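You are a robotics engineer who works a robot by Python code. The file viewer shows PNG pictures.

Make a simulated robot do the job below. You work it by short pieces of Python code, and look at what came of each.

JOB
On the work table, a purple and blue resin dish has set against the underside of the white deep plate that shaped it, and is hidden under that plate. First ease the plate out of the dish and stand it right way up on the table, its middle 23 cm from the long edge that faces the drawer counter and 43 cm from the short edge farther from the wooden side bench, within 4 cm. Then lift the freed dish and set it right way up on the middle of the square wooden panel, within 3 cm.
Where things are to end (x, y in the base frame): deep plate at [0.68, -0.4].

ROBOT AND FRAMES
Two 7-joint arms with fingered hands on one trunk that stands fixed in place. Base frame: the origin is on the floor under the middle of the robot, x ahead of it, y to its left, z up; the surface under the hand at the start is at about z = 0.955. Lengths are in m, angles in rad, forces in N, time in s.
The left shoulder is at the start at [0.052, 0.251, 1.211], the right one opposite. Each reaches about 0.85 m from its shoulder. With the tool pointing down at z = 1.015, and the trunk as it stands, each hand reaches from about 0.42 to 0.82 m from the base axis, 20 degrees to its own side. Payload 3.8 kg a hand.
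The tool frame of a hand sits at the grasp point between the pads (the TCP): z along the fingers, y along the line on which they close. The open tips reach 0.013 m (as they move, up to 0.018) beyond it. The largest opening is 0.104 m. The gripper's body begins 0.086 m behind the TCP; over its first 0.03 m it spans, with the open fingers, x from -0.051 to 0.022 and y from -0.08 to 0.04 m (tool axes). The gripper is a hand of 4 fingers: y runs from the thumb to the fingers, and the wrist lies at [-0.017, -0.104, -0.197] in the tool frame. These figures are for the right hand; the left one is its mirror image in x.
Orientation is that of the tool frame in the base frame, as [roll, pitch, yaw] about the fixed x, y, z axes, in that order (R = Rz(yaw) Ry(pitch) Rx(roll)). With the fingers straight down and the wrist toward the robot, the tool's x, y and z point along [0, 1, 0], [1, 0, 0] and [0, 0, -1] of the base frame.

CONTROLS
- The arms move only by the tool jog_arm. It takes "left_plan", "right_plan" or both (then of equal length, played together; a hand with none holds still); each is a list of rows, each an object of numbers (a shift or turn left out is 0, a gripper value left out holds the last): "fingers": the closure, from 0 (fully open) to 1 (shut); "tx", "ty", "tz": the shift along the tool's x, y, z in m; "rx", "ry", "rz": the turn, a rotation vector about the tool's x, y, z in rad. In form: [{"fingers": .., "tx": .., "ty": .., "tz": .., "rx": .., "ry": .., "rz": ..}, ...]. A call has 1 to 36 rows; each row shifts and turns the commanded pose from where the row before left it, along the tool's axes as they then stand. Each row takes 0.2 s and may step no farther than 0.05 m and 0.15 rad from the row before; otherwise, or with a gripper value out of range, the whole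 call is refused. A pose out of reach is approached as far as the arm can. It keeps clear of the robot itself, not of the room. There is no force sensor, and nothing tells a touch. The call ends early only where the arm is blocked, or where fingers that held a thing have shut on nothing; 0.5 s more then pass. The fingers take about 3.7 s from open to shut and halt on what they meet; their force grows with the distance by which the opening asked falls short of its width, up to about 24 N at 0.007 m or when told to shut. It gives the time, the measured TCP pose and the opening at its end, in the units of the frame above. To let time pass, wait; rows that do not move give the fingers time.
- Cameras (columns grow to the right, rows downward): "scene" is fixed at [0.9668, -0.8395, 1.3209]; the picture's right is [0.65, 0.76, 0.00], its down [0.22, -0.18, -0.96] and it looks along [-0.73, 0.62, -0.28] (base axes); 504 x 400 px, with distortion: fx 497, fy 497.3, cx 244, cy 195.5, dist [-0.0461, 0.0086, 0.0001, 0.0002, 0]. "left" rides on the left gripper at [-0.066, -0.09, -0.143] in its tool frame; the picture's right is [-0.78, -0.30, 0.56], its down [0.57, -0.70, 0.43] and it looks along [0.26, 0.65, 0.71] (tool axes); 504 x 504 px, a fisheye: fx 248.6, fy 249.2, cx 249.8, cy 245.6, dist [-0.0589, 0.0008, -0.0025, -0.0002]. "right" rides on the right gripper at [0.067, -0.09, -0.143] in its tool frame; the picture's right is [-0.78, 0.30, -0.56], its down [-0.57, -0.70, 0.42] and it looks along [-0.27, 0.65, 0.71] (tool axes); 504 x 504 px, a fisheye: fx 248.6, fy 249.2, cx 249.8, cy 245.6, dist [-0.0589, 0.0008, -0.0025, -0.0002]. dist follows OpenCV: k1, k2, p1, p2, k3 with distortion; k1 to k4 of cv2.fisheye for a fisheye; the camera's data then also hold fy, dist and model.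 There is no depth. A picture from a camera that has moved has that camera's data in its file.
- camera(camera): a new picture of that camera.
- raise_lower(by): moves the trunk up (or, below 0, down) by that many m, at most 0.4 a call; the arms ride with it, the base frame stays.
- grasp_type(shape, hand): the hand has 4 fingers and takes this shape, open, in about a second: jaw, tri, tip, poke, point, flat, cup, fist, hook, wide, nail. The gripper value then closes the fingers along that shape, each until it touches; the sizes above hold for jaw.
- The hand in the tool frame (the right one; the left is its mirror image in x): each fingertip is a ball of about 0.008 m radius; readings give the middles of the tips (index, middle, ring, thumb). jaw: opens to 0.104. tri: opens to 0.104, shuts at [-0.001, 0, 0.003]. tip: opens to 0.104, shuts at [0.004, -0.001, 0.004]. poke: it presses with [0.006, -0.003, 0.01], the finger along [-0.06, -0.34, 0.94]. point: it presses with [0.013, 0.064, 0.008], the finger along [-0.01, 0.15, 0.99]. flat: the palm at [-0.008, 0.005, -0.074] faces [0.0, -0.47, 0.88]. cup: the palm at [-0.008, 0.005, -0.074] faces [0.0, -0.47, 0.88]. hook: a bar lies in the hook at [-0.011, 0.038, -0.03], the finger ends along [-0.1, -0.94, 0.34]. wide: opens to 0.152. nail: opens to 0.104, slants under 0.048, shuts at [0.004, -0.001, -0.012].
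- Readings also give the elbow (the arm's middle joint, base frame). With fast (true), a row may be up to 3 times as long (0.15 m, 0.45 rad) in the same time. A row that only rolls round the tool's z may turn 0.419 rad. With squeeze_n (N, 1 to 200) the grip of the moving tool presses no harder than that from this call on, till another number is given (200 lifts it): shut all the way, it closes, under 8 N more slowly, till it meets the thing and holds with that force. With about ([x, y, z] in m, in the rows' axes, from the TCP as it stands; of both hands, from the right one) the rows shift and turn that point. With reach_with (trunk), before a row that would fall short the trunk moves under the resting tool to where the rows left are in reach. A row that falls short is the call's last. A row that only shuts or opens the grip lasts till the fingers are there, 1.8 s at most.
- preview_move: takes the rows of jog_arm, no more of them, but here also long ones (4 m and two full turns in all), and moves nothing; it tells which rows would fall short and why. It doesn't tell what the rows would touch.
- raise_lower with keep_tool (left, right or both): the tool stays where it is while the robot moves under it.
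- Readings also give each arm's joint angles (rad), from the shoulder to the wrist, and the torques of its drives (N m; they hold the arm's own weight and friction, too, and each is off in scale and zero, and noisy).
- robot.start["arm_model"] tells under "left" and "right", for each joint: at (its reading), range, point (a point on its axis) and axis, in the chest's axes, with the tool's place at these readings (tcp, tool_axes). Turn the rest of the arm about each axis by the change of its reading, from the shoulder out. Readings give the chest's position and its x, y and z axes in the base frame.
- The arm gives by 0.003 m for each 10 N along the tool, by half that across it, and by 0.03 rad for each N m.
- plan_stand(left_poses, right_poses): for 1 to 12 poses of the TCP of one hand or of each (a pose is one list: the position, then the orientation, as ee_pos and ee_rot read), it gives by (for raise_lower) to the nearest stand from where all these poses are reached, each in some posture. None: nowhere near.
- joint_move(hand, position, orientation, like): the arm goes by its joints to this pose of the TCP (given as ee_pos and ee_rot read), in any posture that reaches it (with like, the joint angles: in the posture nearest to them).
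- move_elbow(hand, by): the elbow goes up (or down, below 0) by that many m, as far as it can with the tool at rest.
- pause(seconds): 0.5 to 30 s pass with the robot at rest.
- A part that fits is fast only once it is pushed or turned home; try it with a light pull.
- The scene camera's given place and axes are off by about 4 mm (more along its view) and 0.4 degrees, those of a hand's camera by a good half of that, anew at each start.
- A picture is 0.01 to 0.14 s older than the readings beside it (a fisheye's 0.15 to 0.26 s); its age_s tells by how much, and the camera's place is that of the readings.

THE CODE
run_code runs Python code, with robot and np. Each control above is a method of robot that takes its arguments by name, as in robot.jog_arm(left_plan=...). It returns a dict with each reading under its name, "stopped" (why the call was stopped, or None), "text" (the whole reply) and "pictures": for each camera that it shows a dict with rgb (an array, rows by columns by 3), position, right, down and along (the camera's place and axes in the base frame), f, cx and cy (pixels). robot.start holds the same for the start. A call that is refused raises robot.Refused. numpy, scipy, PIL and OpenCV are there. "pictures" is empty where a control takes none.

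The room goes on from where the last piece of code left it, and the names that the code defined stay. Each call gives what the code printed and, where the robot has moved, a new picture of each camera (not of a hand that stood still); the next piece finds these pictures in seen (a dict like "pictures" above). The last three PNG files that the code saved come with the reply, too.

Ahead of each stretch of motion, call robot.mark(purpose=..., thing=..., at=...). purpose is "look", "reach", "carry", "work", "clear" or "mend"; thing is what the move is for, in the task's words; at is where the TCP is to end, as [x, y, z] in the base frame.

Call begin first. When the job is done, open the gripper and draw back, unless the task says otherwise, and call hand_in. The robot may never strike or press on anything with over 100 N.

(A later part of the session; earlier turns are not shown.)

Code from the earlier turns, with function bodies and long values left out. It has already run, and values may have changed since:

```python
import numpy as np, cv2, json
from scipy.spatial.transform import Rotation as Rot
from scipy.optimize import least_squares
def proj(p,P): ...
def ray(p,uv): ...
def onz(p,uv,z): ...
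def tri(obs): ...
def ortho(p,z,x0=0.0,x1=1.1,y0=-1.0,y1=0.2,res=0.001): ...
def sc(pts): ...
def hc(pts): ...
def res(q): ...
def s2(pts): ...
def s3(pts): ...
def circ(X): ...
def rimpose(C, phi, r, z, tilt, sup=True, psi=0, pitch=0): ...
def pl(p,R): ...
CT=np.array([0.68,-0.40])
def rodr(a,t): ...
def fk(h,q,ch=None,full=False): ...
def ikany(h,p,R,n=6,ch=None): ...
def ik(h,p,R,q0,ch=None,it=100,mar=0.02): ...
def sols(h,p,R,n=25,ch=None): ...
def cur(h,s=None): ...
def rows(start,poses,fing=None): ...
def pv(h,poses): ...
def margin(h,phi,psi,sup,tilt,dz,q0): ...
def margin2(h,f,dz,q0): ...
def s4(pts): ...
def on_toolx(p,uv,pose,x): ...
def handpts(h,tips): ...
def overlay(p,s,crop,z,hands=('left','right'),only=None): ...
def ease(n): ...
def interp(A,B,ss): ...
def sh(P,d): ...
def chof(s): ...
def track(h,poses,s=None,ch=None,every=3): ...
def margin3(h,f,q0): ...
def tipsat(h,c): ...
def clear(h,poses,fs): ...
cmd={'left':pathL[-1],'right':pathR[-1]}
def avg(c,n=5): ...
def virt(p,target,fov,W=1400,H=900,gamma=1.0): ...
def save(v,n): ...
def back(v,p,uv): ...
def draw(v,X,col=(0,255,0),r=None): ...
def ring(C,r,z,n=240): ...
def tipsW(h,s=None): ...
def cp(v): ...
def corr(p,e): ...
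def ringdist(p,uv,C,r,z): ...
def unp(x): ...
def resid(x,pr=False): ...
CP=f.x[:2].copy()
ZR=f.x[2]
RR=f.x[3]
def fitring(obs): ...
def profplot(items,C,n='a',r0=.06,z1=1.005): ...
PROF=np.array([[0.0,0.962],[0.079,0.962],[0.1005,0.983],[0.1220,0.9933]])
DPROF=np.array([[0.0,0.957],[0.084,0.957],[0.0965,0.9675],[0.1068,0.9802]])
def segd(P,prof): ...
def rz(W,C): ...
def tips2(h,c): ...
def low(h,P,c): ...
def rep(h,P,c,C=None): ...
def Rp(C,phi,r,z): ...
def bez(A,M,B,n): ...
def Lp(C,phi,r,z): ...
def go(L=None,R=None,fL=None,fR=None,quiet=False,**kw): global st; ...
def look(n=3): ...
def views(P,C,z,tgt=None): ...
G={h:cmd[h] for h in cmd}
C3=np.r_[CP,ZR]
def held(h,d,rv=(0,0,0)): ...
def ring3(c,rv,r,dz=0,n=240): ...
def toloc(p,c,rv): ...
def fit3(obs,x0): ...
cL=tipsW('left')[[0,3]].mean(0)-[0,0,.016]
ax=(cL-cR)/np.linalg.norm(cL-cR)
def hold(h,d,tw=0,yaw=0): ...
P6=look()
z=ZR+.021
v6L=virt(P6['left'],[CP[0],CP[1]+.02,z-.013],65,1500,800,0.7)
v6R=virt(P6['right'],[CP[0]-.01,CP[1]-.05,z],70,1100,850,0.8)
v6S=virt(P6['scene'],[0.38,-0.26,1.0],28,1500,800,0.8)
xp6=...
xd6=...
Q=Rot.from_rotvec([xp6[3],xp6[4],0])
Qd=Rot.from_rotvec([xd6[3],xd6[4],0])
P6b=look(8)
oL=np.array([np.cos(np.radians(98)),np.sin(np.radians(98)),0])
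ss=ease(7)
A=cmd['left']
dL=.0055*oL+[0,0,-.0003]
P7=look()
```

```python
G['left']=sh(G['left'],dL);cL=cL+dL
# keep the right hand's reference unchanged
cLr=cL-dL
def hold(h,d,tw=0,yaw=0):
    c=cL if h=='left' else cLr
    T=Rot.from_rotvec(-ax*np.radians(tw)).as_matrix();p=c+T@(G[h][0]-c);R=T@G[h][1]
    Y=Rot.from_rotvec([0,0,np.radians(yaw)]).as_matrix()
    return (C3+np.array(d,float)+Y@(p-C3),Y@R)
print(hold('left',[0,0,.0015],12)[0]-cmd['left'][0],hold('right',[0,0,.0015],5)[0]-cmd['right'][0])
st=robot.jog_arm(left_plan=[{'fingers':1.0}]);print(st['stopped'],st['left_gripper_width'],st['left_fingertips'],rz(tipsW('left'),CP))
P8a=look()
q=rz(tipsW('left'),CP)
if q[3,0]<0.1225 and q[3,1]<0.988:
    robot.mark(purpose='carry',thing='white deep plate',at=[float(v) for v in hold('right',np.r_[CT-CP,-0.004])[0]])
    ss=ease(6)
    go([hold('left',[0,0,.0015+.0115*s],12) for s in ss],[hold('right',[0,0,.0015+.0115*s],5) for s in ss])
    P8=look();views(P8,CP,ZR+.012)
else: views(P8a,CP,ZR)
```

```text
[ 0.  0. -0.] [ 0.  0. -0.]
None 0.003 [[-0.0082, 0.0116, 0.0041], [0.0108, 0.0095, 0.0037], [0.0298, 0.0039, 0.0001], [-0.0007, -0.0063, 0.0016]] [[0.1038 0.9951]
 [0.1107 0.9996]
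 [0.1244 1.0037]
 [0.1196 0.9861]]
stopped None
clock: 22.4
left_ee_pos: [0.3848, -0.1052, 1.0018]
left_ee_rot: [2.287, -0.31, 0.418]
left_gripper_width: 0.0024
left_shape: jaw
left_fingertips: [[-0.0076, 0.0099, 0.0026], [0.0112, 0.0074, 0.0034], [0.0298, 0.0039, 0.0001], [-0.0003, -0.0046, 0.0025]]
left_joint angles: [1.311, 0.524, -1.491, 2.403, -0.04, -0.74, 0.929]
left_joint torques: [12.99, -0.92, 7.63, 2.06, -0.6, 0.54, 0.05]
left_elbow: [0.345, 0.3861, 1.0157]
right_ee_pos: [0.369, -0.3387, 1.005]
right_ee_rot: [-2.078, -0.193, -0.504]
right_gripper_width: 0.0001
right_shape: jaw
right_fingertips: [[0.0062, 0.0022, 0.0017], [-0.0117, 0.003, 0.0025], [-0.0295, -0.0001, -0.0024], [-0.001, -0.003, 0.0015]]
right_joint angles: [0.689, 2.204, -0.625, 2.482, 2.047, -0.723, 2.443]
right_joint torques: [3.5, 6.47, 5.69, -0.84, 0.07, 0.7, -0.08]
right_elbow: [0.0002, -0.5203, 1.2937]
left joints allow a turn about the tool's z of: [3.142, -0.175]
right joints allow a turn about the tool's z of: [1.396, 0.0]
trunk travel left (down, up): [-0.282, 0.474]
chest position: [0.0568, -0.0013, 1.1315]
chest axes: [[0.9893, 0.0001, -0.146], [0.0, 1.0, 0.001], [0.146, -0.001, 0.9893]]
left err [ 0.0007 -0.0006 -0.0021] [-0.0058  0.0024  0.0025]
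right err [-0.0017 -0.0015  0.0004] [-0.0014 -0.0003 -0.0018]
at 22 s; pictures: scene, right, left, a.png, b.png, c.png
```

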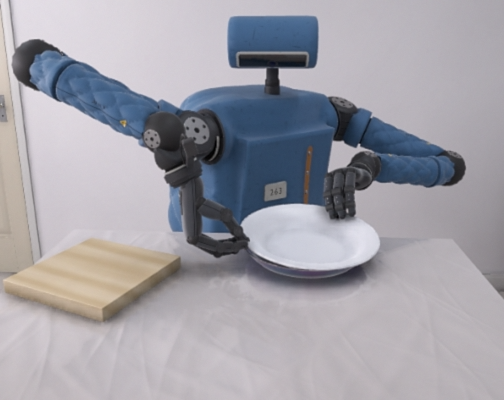

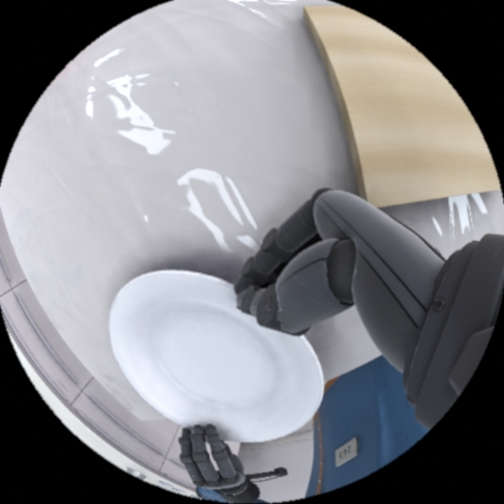

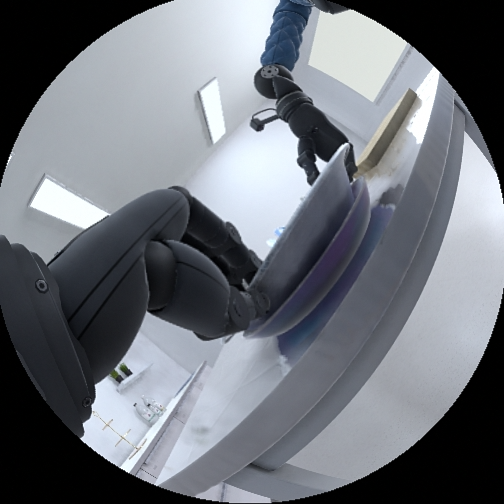

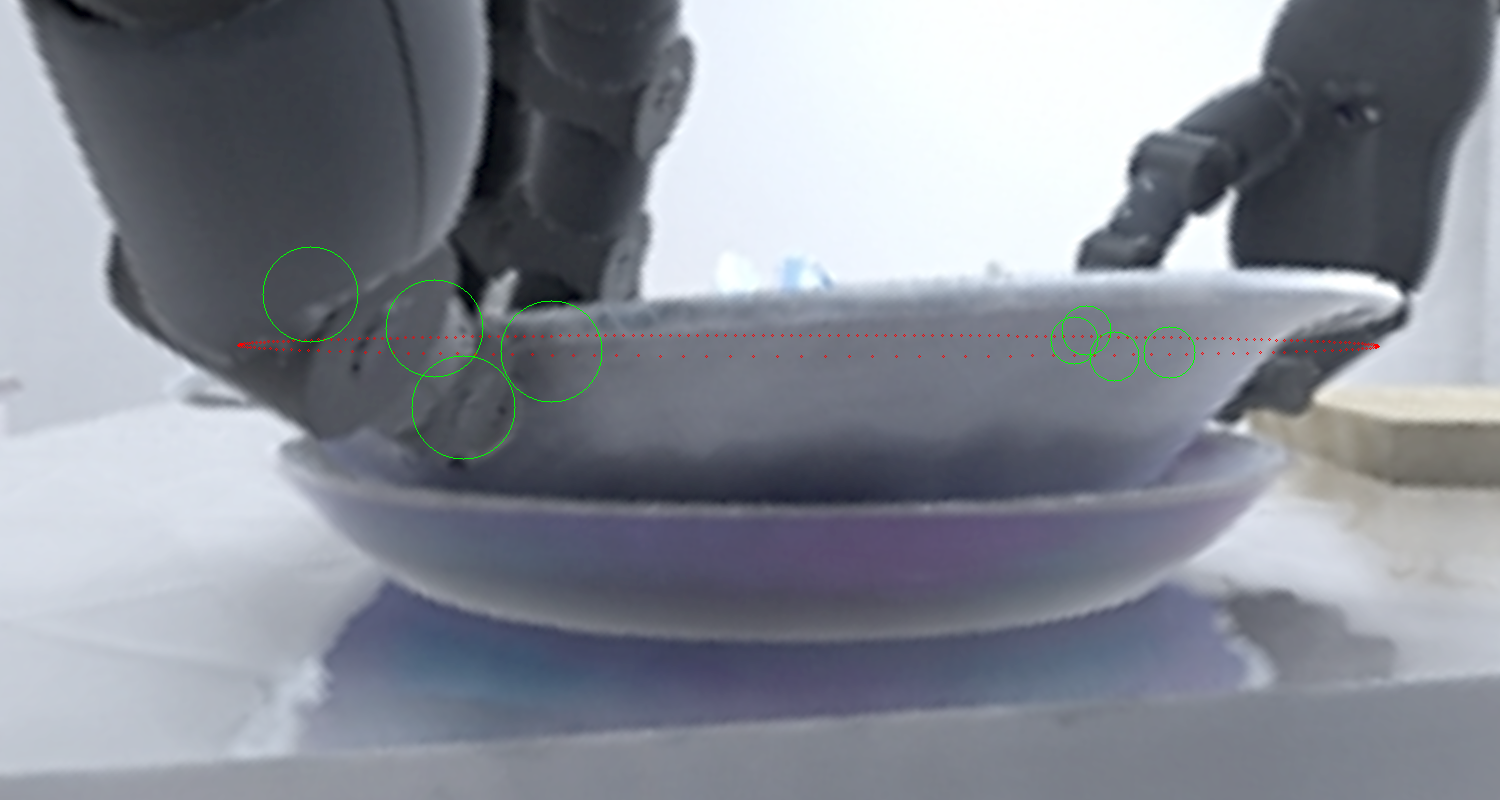

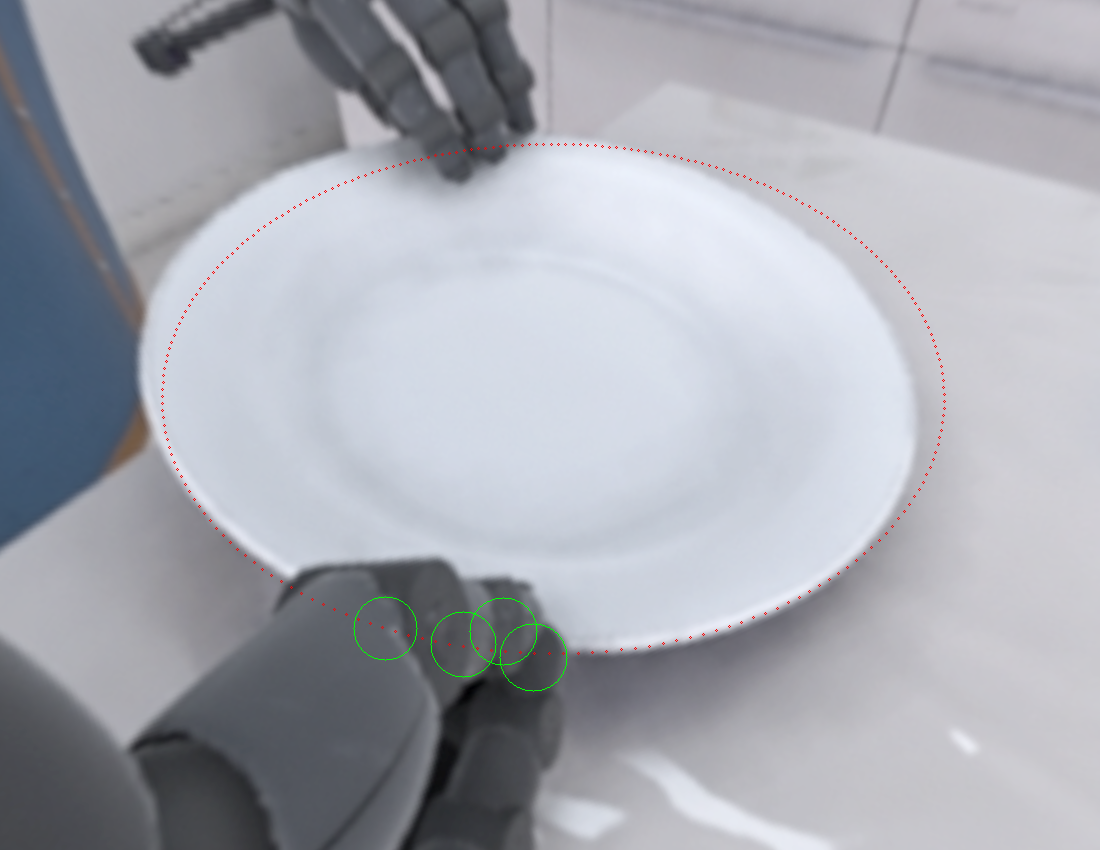

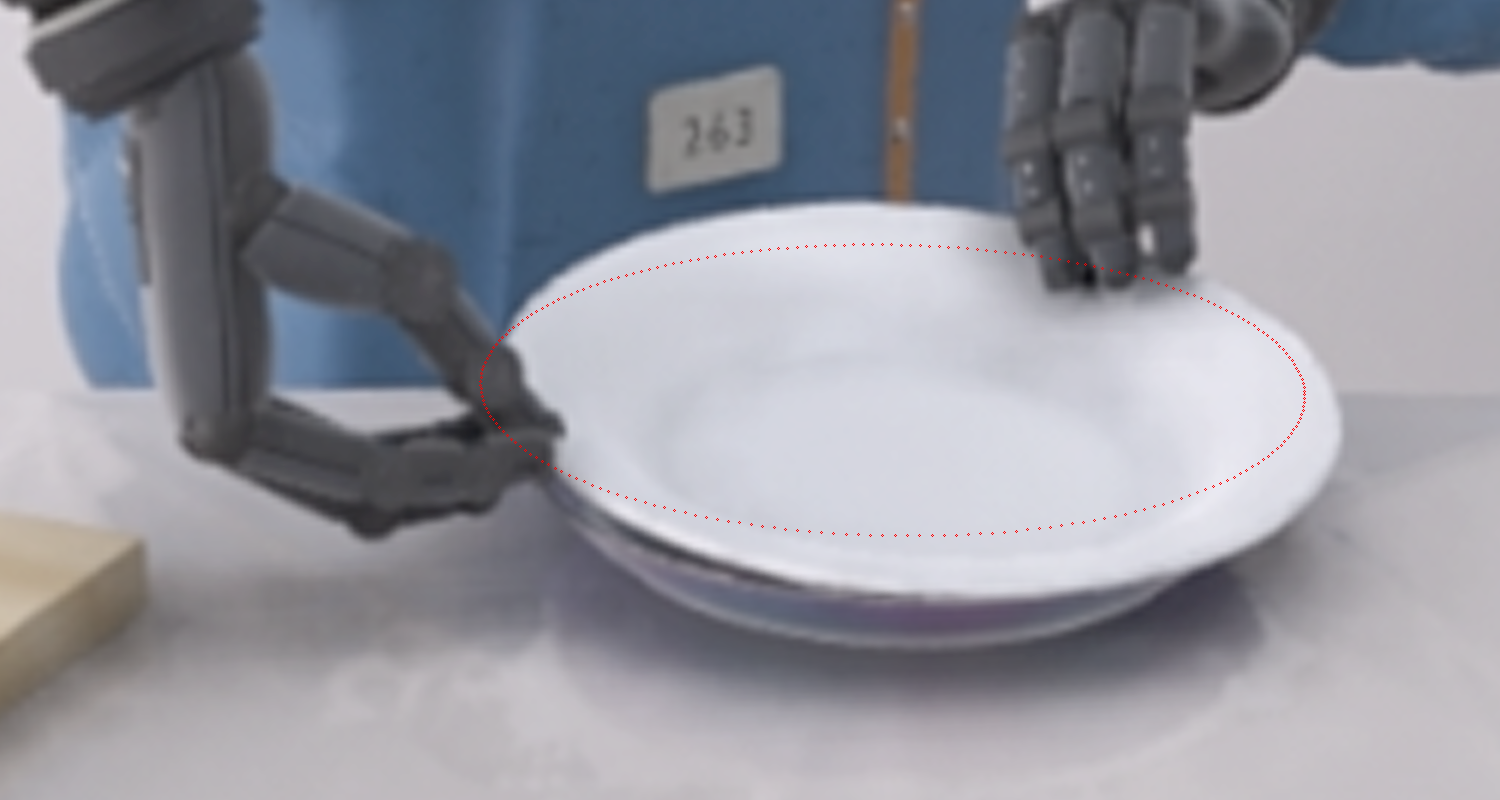

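```python
z=ZR+.012
def vs(P,C,z,tgt=None): return virt(P['left'],[C[0],C[1]+.02,z-.013],65,1500,800,0.7),virt(P['right'],[C[0]-.01,C[1]-.05,z],70,1100,850,0.8),virt(P['scene'],tgt or [0.38,-0.26,1.0],28,1500,800,0.8)
vl,vr,vsn=vs(P8,CP,z)
xp8=fit3([(vr,[(138,365),(165,270),(260,182),(360,145),(600,137),(720,172),(840,260),(905,360),(916,430),(880,535),(760,622),(610,656),(230,552),(165,475)],RR,0,.003),
(vsn,[(545,290),(660,230),(850,201),(980,207),(1240,295),(1310,355),(1342,430),(1300,510),(1170,576),(980,599),(800,580),(640,520)],RR,0,.003),
(vl,[(700,297),(900,279),(1300,269),(1403,297)],RR,0,.003)],np.r_[CP,z,0,0.1])
xd8=fit3([(vl,[(278,458),(330,487),(450,505),(600,516),(800,519),(1000,514),(1150,502),(1250,484),(1285,458)],.1085,.0255,0),(vl,[(480,614),(600,633),(780,642),(950,633),(1080,613),(1140,590)],.087,.001,0),(vsn,[(720,617),(800,638),(900,648),(1000,644),(1100,624),(1150,603)],.087,.001,0)],np.r_[CP,.955,0,0.0])
def rel(xp,xd=None):
    Q=Rot.from_rotvec([xp[3],xp[4],0])
    for h in cmd:
        W=Q.inv().apply(tipsW(h)-xp[:3])+[0,0,ZR];q=rz(W,np.zeros(2));print(h,'plate frame r',q[:,0],'z',q[:,1],'phi',np.degrees(np.arctan2(W[:,1],W[:,0])).round(0)%360)
        if xd is not None:
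            q=rz(tipsW(h),xd[:2]);print(h,'dish frame r',q[:,0],'z',q[:,1])
rel(xp8,xd8)
profplot([(toloc(vl,xp8[:3]-Rot.from_rotvec([xp8[3],xp8[4],0]).apply([0,0,ZR]),xp8[3:]),[(1403,297),(1375,316),(1330,328),(1290,342),(1260,365),(1230,400),(1195,440),(1160,478),(1300,269),(900,279)],(0,0,255),0)],np.zeros(2),'a')
v=virt(P8a['right'],[CP[0]-.01,CP[1]-.05,ZR],70,1100,850,0.8);draw(v,ring(CP,RR,ZR),(255,0,0));save(v,'b')
P8b=look(8)
save(np.hstack([virt(P8b['scene'],tipsW('right')[0]+[0.0,0.0,0],7,900,800,0.7)['rgb'],virt(P8b['right'],tipsW('right')[0],30,900,800,0.6)['rgb']]),'c')
```

```text
[ 0.4008 -0.2152  1.0013  0.0589  0.1105] tilt [3.3737 6.3323] [ 1.5  0.4 -1.2 -2.6 -0.7  1.  -0.9 -0.4 -0.   0.8  0.2  0.1  3.4  3.3 -2.7 -1.6 -0.6  0.1  0.2  1.9  5.1  4.1  1.9 -0.2 -1.8 -4.9 -1.8 -2.6 -4.1 -7.6]
[ 0.4056 -0.2179  0.9548  0.0047  0.0035] tilt [0.2697 0.2014] [ 0.7  0.   0.2  0.3  0.2  0.3  0.4  0.6  2.9 -0.3 -0.3 -0.3 -0.5 -0.3 -0.3  0.2  0.1 -0.1 -0.1  0.3  0.6]
left plate frame r [0.1007 0.1074 0.1196 0.112 ] z [0.9884 0.9931 0.9992 0.9802] phi [102.  92.  86.  97.]
left dish frame r [0.1045 0.1102 0.1215 0.116 ] z [1.005  1.0084 1.0136 0.9968]
right plate frame r [0.1288 0.1246 0.1256 0.1243] z [0.9996 0.9929 0.9922 1.0017] phi [258. 251. 242. 255.]
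right dish frame r [0.1274 0.1238 0.1256 0.1233] z [1.0035 0.999  1.0006 1.0067]
at 22 s; pictures: a.png, b.png, c.png
```

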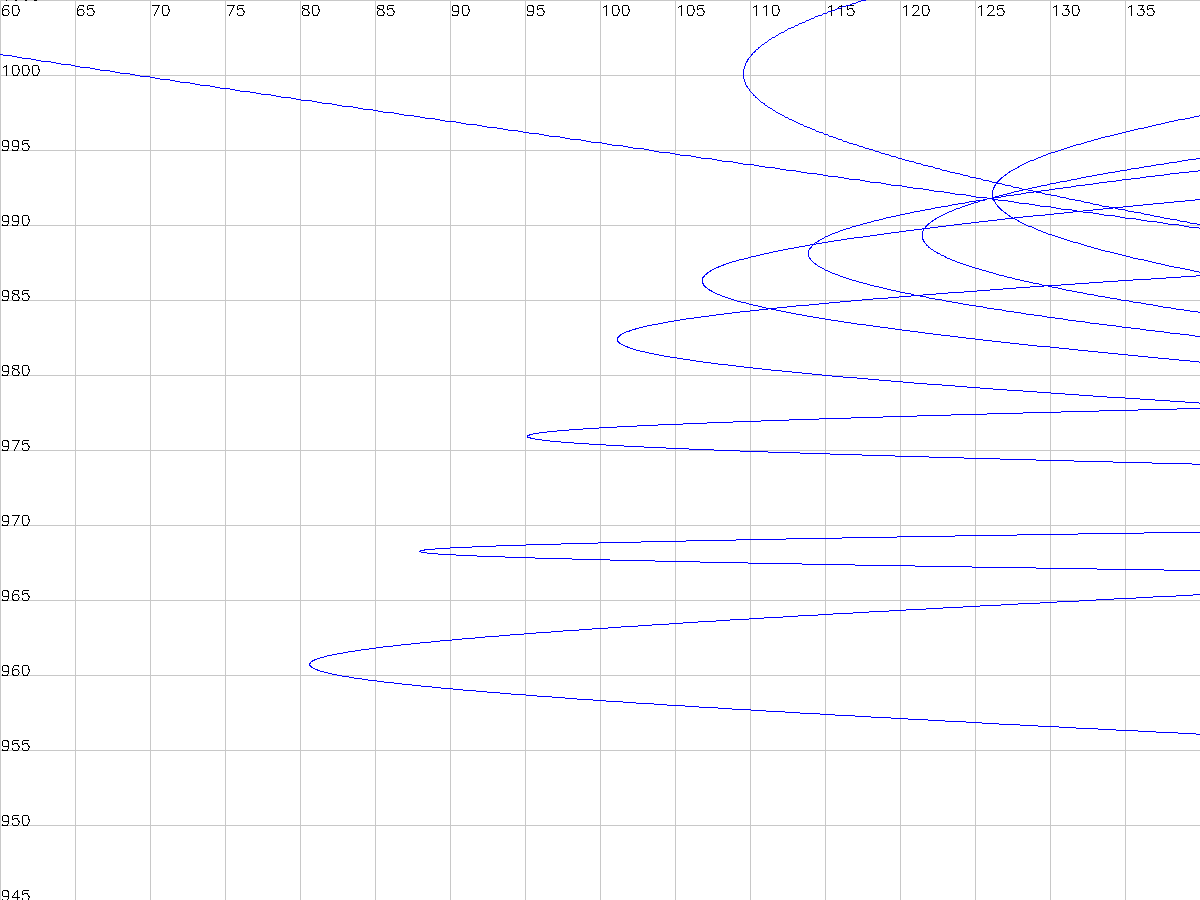

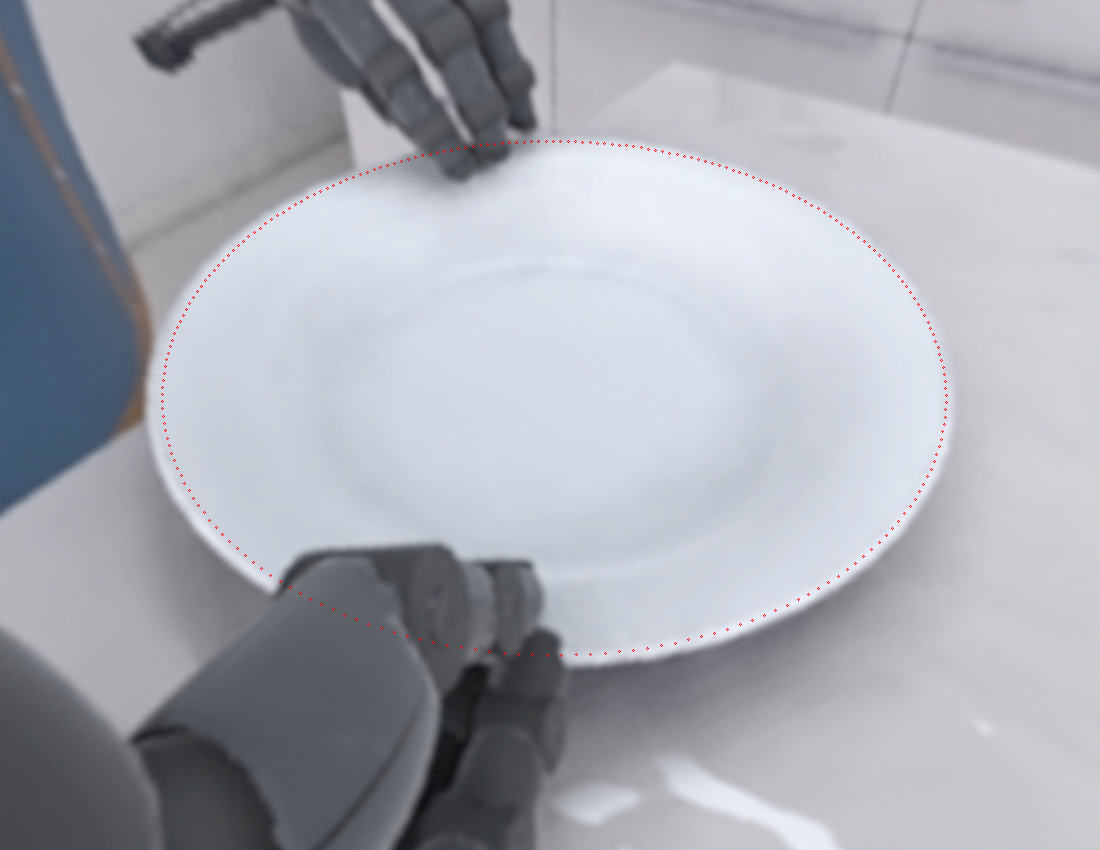

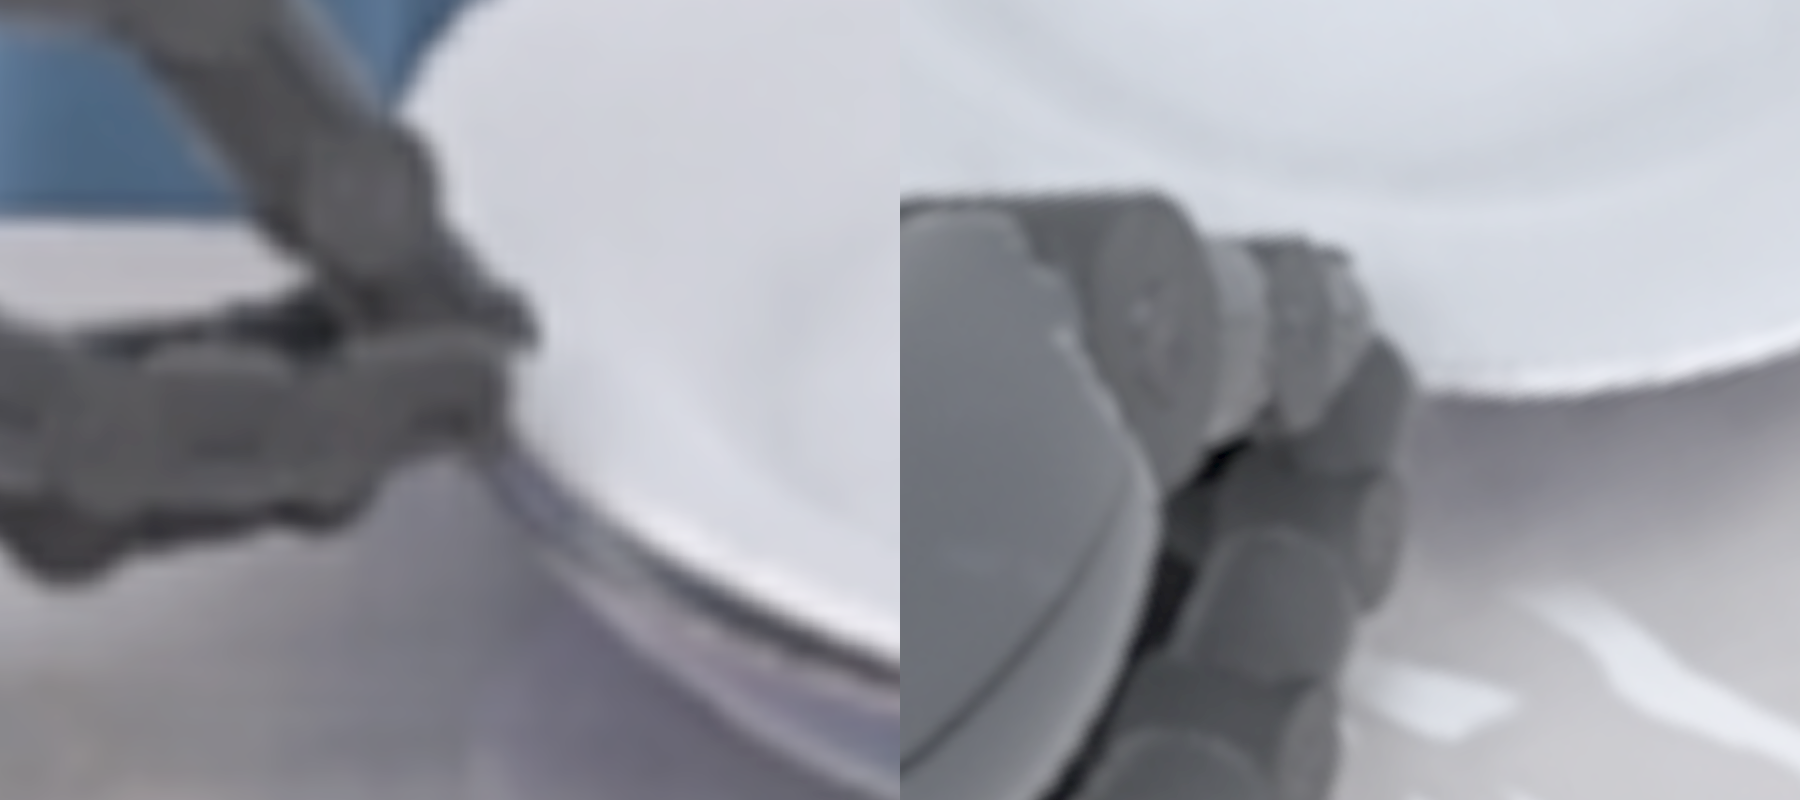

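```python
def fit3(obs,x0):
    F=lambda x:np.concatenate([ringdist(toloc(p,x[:3],x[3:]),uv,[0,0],r,dz)*(sg[0] if sg else 1)-t for p,uv,r,dz,t,*sg in obs])
    hs=np.array([3e-4]*3+[3e-3]*2)
    J=lambda x:np.stack([(F(x+np.eye(5)[i]*hs[i])-F(x-np.eye(5)[i]*hs[i]))/(2*hs[i]) for i in range(5)],1)
    g=least_squares(F,x0,J,x_scale=hs*10);print(g.x,'tilt',np.degrees(g.x[3:]),(g.fun*1000).round(1));return g.x
xp8=fit3([(vr,[(138,365),(165,270),(260,182),(360,145),(600,137),(720,172),(840,260),(905,360),(916,430),(880,535),(760,622),(610,656),(230,552),(165,475)],RR,0,.003),
(vsn,[(545,290),(660,230),(850,201),(980,207),(1240,295),(1310,355),(1342,430),(1300,510),(1170,576),(980,599),(800,580),(640,520)],RR,0,.003),
(vl,[(700,297),(900,279),(1200,268)],RR,0,.003,-1)],xp8)
rel(xp8,xd8)
for v,nm in zip(vs(P8b,CP,z),'abc'):
    draw(v,ring3(xp8[:3],xp8[3:],RR),(255,0,0));draw(v,ring3(xd8[:3],xd8[3:],.1085,.0255),(0,255,0));save(v,nm)
Q=Rot.from_rotvec([xp8[3],xp8[4],0]);pl_=toloc(vl,xp8[:3],xp8[3:])
for d in ray(pl_,[(1403,297),(1375,316),(1330,328),(1290,342),(1260,365),(1230,400),(1195,440),(1160,478)]):
    X=pl_['position']+d*np.linspace(.1,.5,2000)[:,None];r=np.hypot(X[:,0],X[:,1]);i=r.argmin();print(round(r[i],4),round(X[i,2]+ZR,4))
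```

```text
[ 0.401  -0.2139  1.0004  0.0496  0.1043] tilt [2.8394 5.9763] [ 2.3  1.5  0.2 -1.1  0.3  1.5 -0.8 -0.4  0.2  1.6  1.3  1.2  4.1  4.  -1.3  0.1  1.3  1.9  1.   1.8  4.3  3.3  1.9  0.4 -1.  -4.  -2.  -1.2 -0.5]
left plate frame r [0.0997 0.1062 0.1184 0.1109] z [0.9904 0.9951 1.0012 0.9822] phi [102.  93.  86.  98.]
left dish frame r [0.1045 0.1102 0.1215 0.116 ] z [1.005  1.0084 1.0136 0.9968]
right plate frame r [0.1301 0.1258 0.1268 0.1256] z [0.9995 0.9931 0.9925 1.0018] phi [258. 251. 243. 255.]
right dish frame r [0.1274 0.1238 0.1256 0.1233] z [1.0035 0.999  1.0006 1.0067]
0.1265 0.9936
0.1219 0.9908
0.1143 0.9896
0.1073 0.9877
0.1017 0.9837
0.0957 0.9773
0.0886 0.9696
0.0813 0.962
at 22 s; pictures: a.png, b.png, c.png
```

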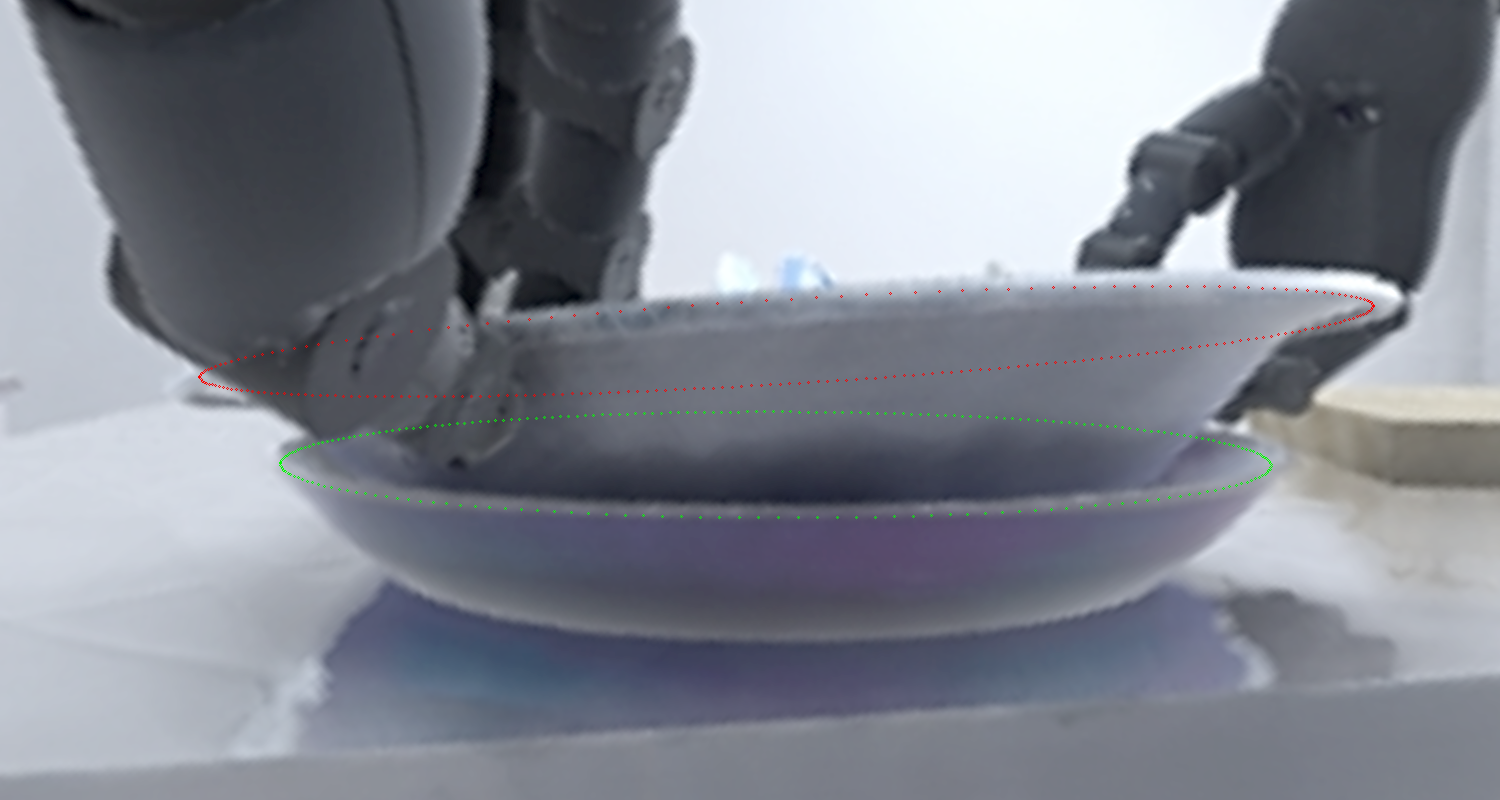

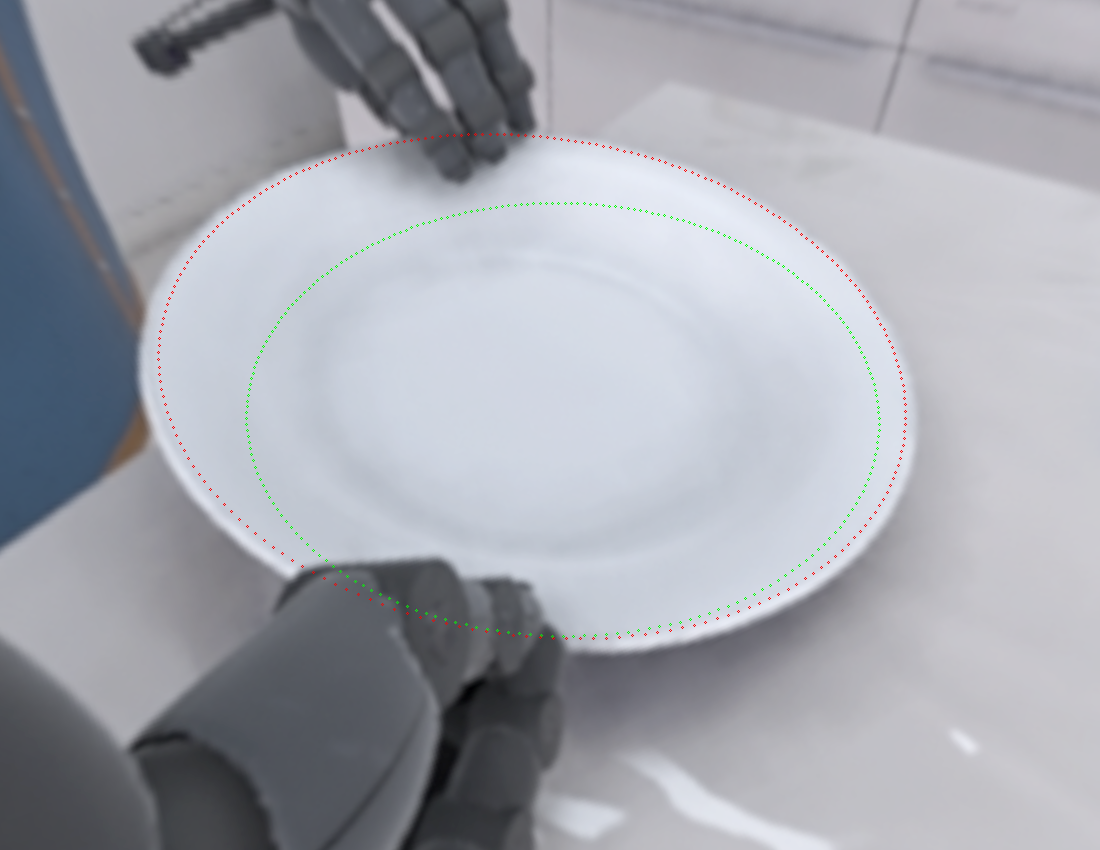

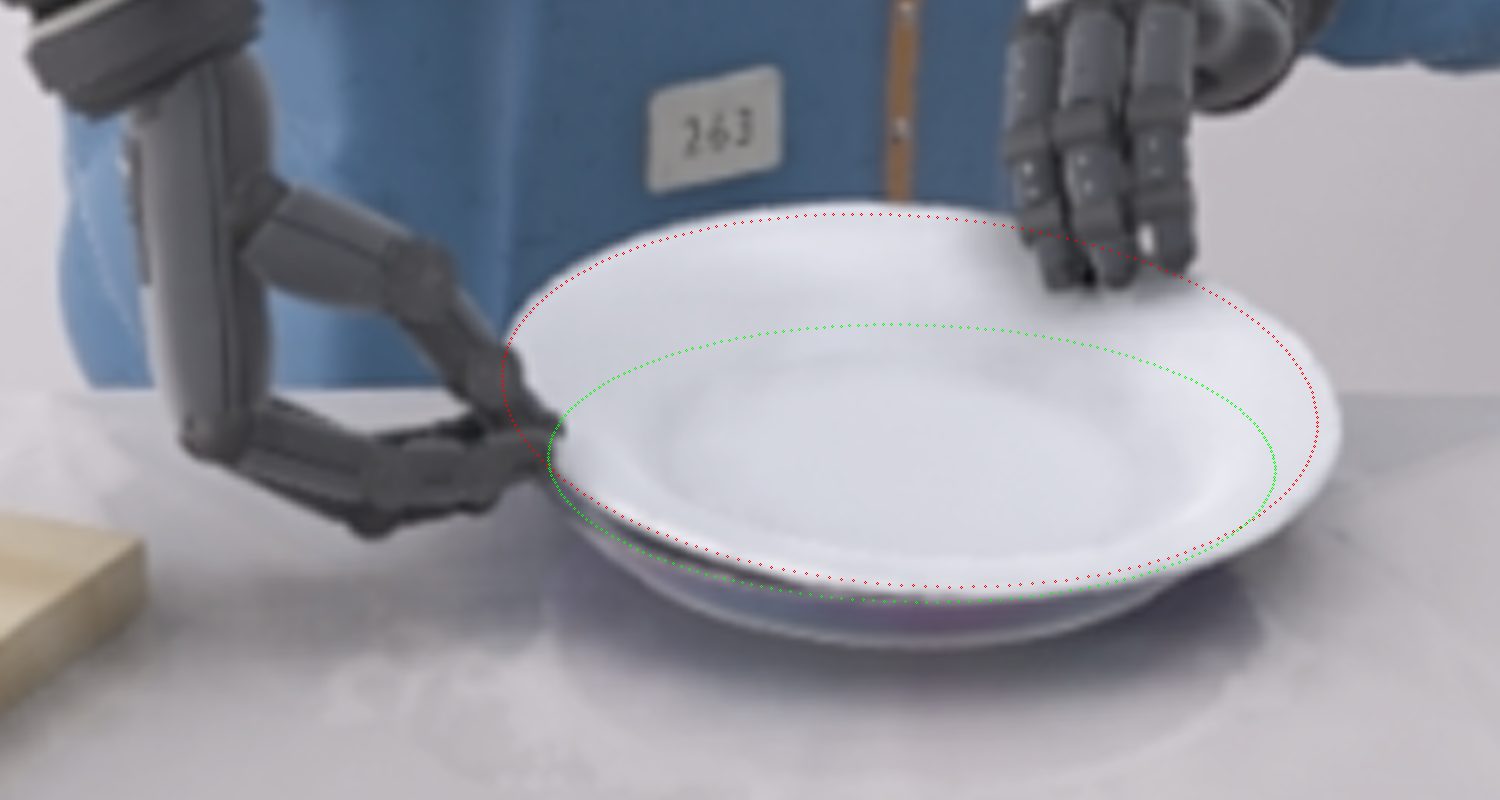

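```python
A=cmd['right']
robot.mark(purpose='mend',thing='white deep plate',at=[float(v) for v in A[0]+[0.001,0.004,-.010]])
go(None,[sh(A,[0,0,-.010*s]) for s in (0,0,.1,.35,.65,.9,1)],None,[.92,.87,.82,.8,.8,.8,.8])
def look2(n=3):
    P=look(n)
    return P
P9=look();
for v,nm in zip(vs(P9,CP,z),'abc'):
    draw(v,ring3(xp8[:3],xp8[3:],RR),(255,0,0));draw(v,tipsW('right'),r=.007);save(v,nm)
```

```text
stopped None
clock: 24.7
left_ee_pos: [0.3849, -0.1057, 1.0018]
left_ee_rot: [2.288, -0.31, 0.418]
left_gripper_width: 0.0029
left_shape: jaw
left_fingertips: [[-0.0076, 0.0099, 0.0026], [0.0112, 0.0074, 0.0034], [0.0298, 0.0039, 0.0001], [0.0004, -0.0051, 0.0006]]
left_joint angles: [1.314, 0.522, -1.491, 2.402, -0.037, -0.742, 0.927]
left_joint torques: [12.01, 0.0, 8.04, 1.7, -0.66, 0.59, 0.11]
left_elbow: [0.3461, 0.3849, 1.0165]
right_ee_pos: [0.3711, -0.3354, 0.9947]
right_ee_rot: [-2.079, -0.192, -0.504]
right_gripper_width: 0.0211
right_shape: jaw
right_fingertips: [[0.0081, 0.0174, 0.0038], [-0.0106, 0.0187, 0.0042], [-0.0301, 0.0184, 0.0002], [0.0003, -0.0191, 0.0023]]
right_joint angles: [0.656, 2.192, -0.635, 2.489, 2.004, -0.688, 2.464]
right_joint torques: [4.52, 7.33, 5.17, -1.26, 0.08, 0.54, -0.11]
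right_elbow: [0.0105, -0.5221, 1.2934]
right joints allow a turn about the tool's z of: [1.396, 0.0]
trunk travel left (down, up): [-0.282, 0.474]
chest position: [0.0571, -0.0013, 1.1315]
chest axes: [[0.9892, 0.0001, -0.1463], [0.0, 1.0, 0.001], [0.1463, -0.001, 0.9892]]
left err [ 0.0008 -0.0011 -0.0021] [-0.0049  0.0027  0.0028]
right err [0.0004 0.0018 0.0001] [-0.0018  0.001  -0.002 ]
at 25 s; pictures: scene, right, a.png, b.png, c.png
```

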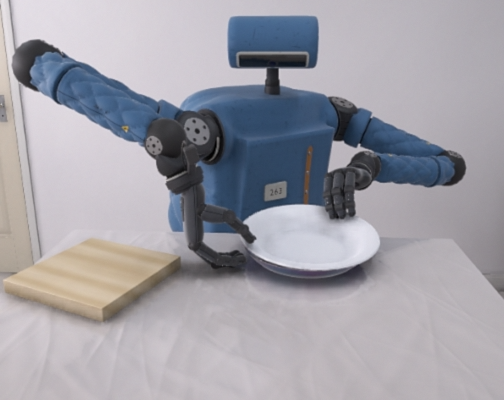

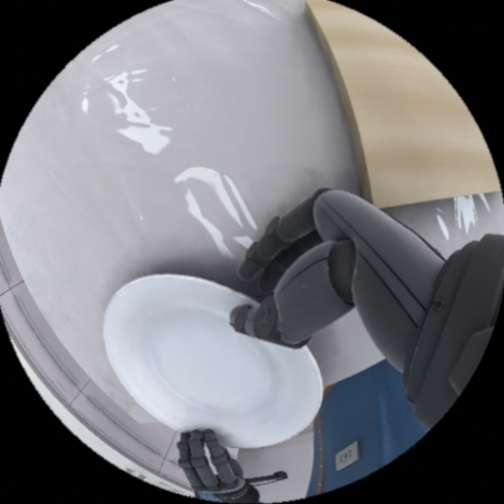

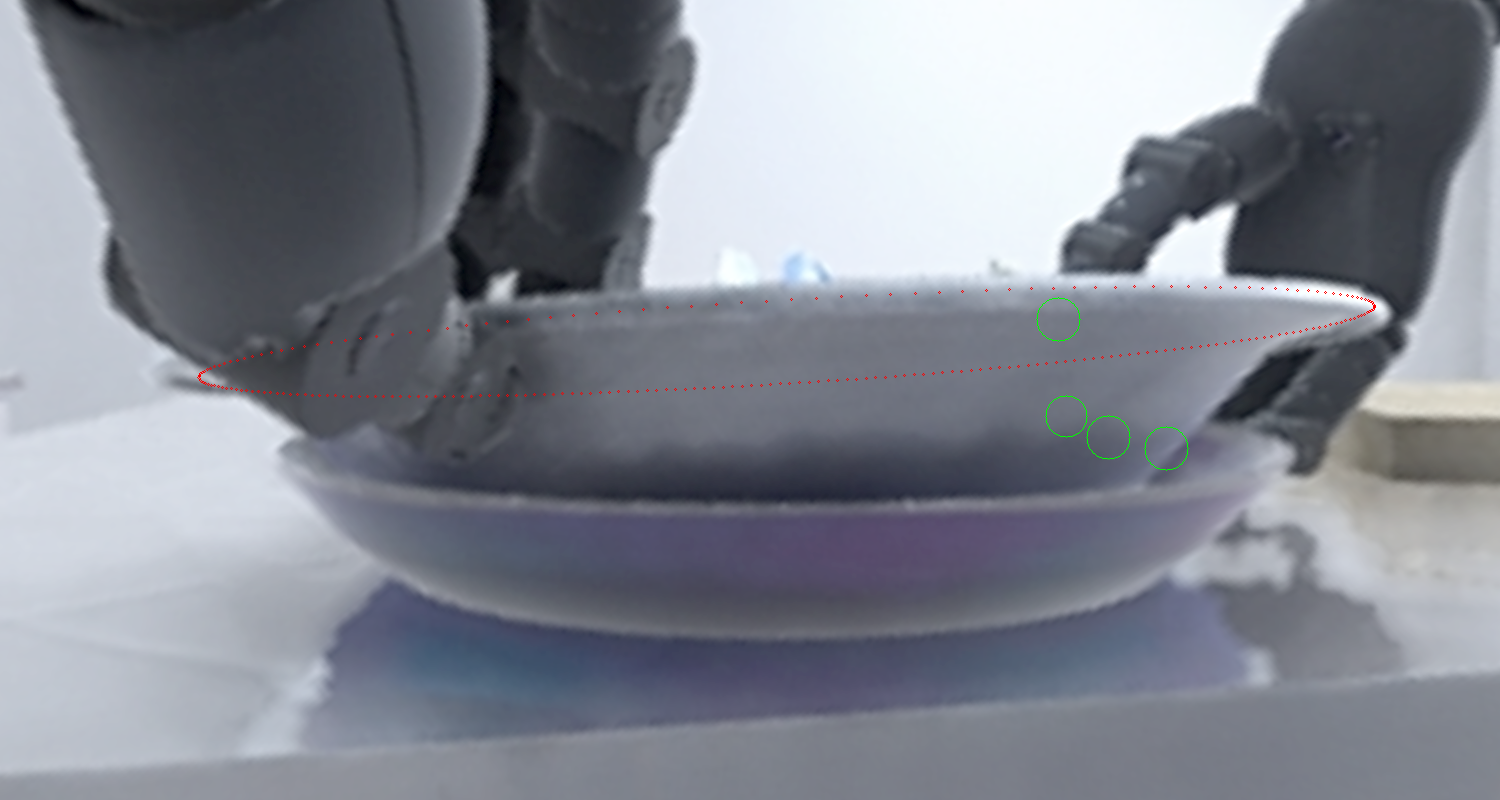

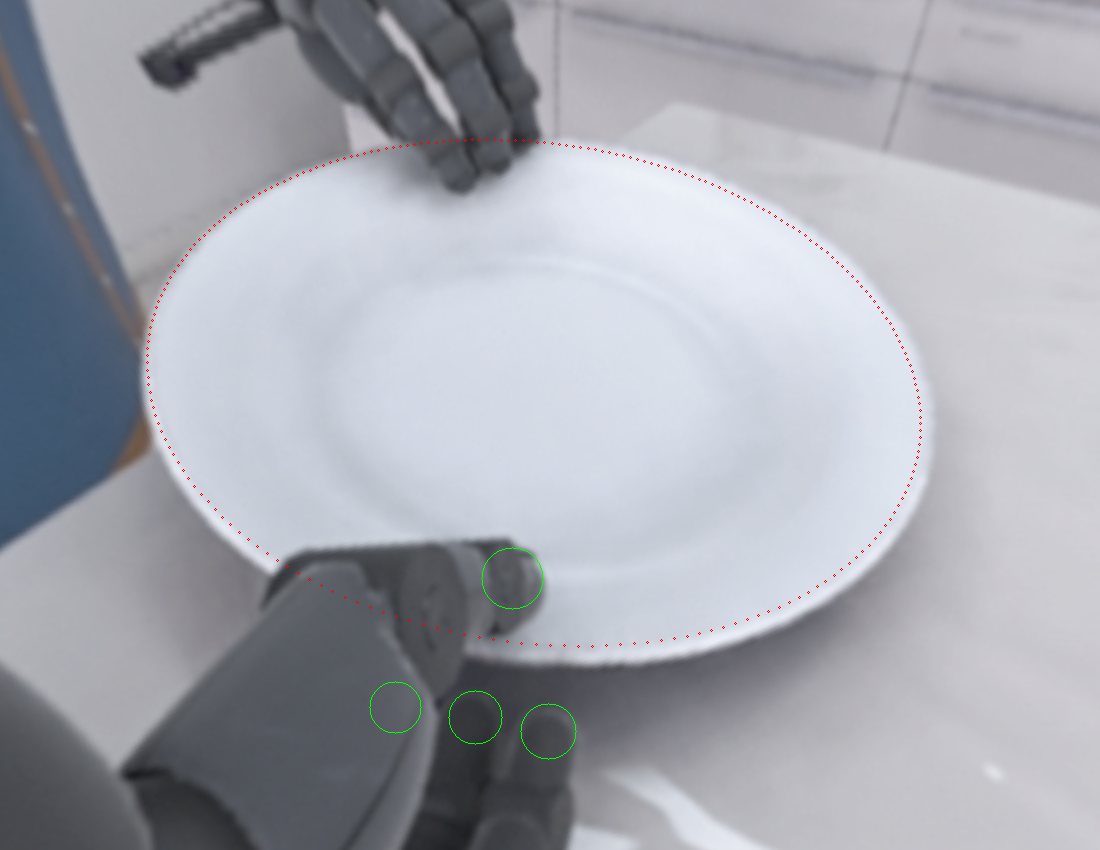

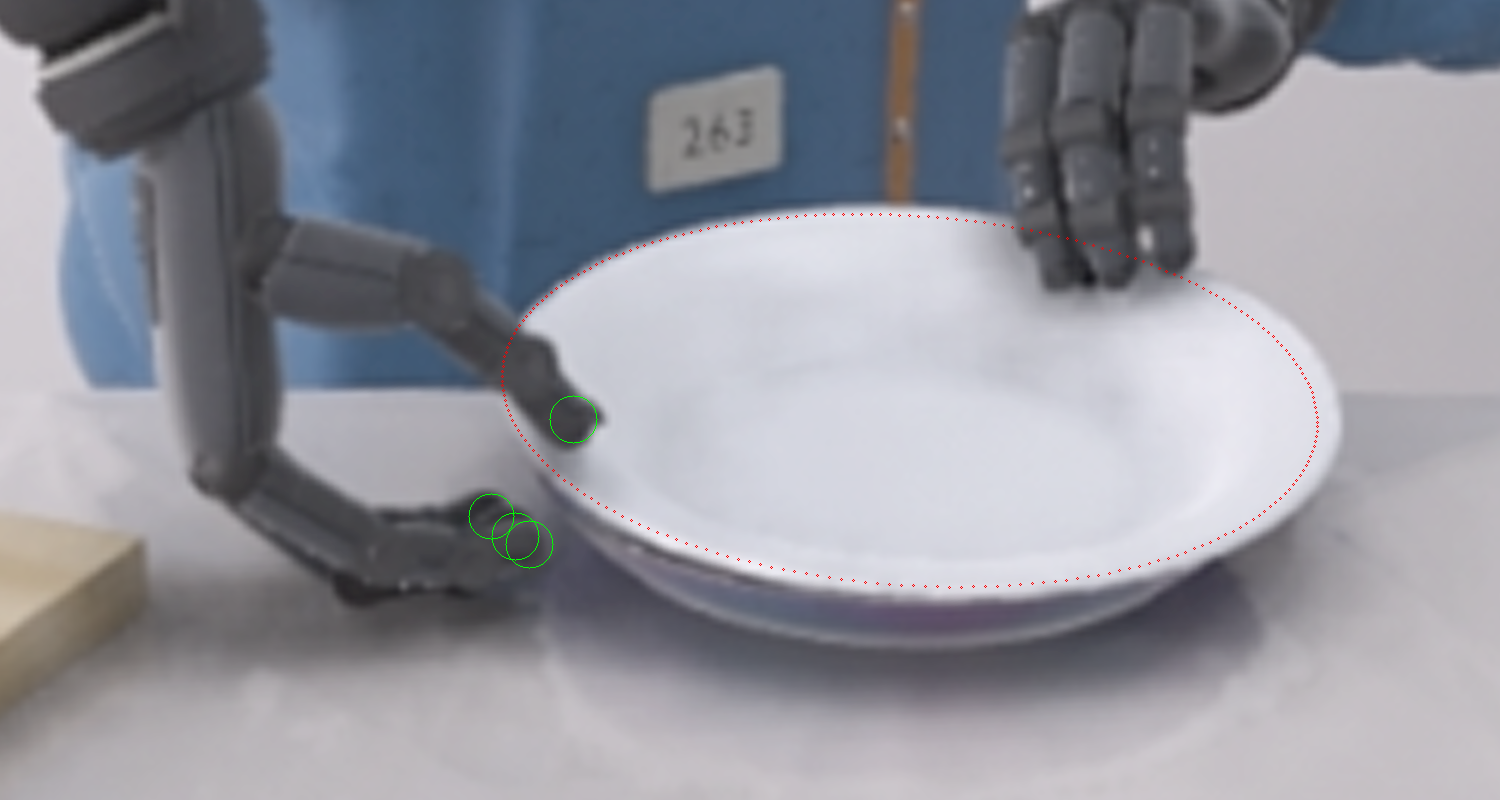

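```python
vl,vr,vsn=vs(P9,CP,z)
xp9=fit3([(vr,[(140,375),(165,272),(260,180),(360,143),(600,139),(720,175),(850,262),(920,355),(936,425),(900,535),(780,632),(610,666),(230,553),(168,478)],RR,0,.0035),
(vsn,[(545,293),(660,235),(850,205),(980,209),(1240,293),(1310,347),(1342,420),(1305,503),(1170,576),(980,601),(800,589),(640,532)],RR,0,.0035),
(vl,[(560,294),(700,285),(900,274),(1200,273)],RR,0,.0035,-1)],xp8)
rel(xp9,xd8)
Q=Rot.from_rotvec([xp9[3],xp9[4],0])
for dpush,dR in (([0.001,-.016,0],[.001,.005,-.003]),):
    P=sh(cmd['right'],dR)
    for c in (.8,1.0):
        W=P[0]+tips2('right',c)@P[1].T
        q=rz(Q.inv().apply(W-xp9[:3]-dpush)+[0,0,ZR],np.zeros(2));print(c,'plate',q.T.tolist() and q[:,0],q[:,1],'dish',rz(W,xd8[:2])[:,0],W[:,2],'low',low('right',P,c))
    print(ik('right',*P,st['right_joint angles'],chof(st)),robot.preview_move(right_plan=rows(cmd['right'],[P]))['text'][:200])
```

```text
[ 0.4022 -0.2132  0.9995  0.0577  0.0987] tilt [3.3045 5.6564] [ 0.   0.2  1.2  0.7  0.3  0.  -1.5 -0.2  0.4  0.6  1.7  0.9  2.2  1.6 -0.3 -0.2  0.3  1.   0.1  1.5  2.2  1.4  0.5 -0.6 -0.2 -2.5 -0.6 -0.8 -0.6 -0.6]
left plate frame r [0.0987 0.1051 0.1171 0.1117] z [0.9905 0.995  1.001  0.9831] phi [103.  93.  86.  98.]
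left dish frame r [0.104  0.1096 0.121  0.1173] z [1.005  1.0084 1.0136 0.9979]
right plate frame r [0.1349 0.1305 0.1312 0.1141] z [0.9782 0.9713 0.9675 1.0069] phi [261. 253. 245. 255.]
right dish frame r [0.1303 0.1266 0.1284 0.1109] z [0.9795 0.9746 0.9731 1.01  ]
0.8 plate [0.1167 0.1124 0.114  0.0951] [0.9729 0.9672 0.9631 1.002 ] dish [0.1275 0.1234 0.125  0.1069] [0.9754 0.9717 0.9698 1.0063] low 0.9584509173095228
1.0 plate [0.1107 0.107  0.109  0.1006] [0.9812 0.9758 0.9717 0.9934] dish [0.1218 0.1181 0.12   0.1122] [0.9841 0.9806 0.9788 0.9974] low 0.9673798335288292
(array([ 0.6226,  2.1759, -0.6187,  2.4849,  1.9757, -0.6745,  2.4894]), np.float64(2.364442282939462e-07)) every row is in reach
right fingertips at the last pose, as now bent (base frame): [[0.378, -0.342, 0.976], [0.362, -0.333, 0.973], [0.343, -0.326, 0.971], [0.373, -0.321, 1.008]]
at 25 s; pictures: scene
```

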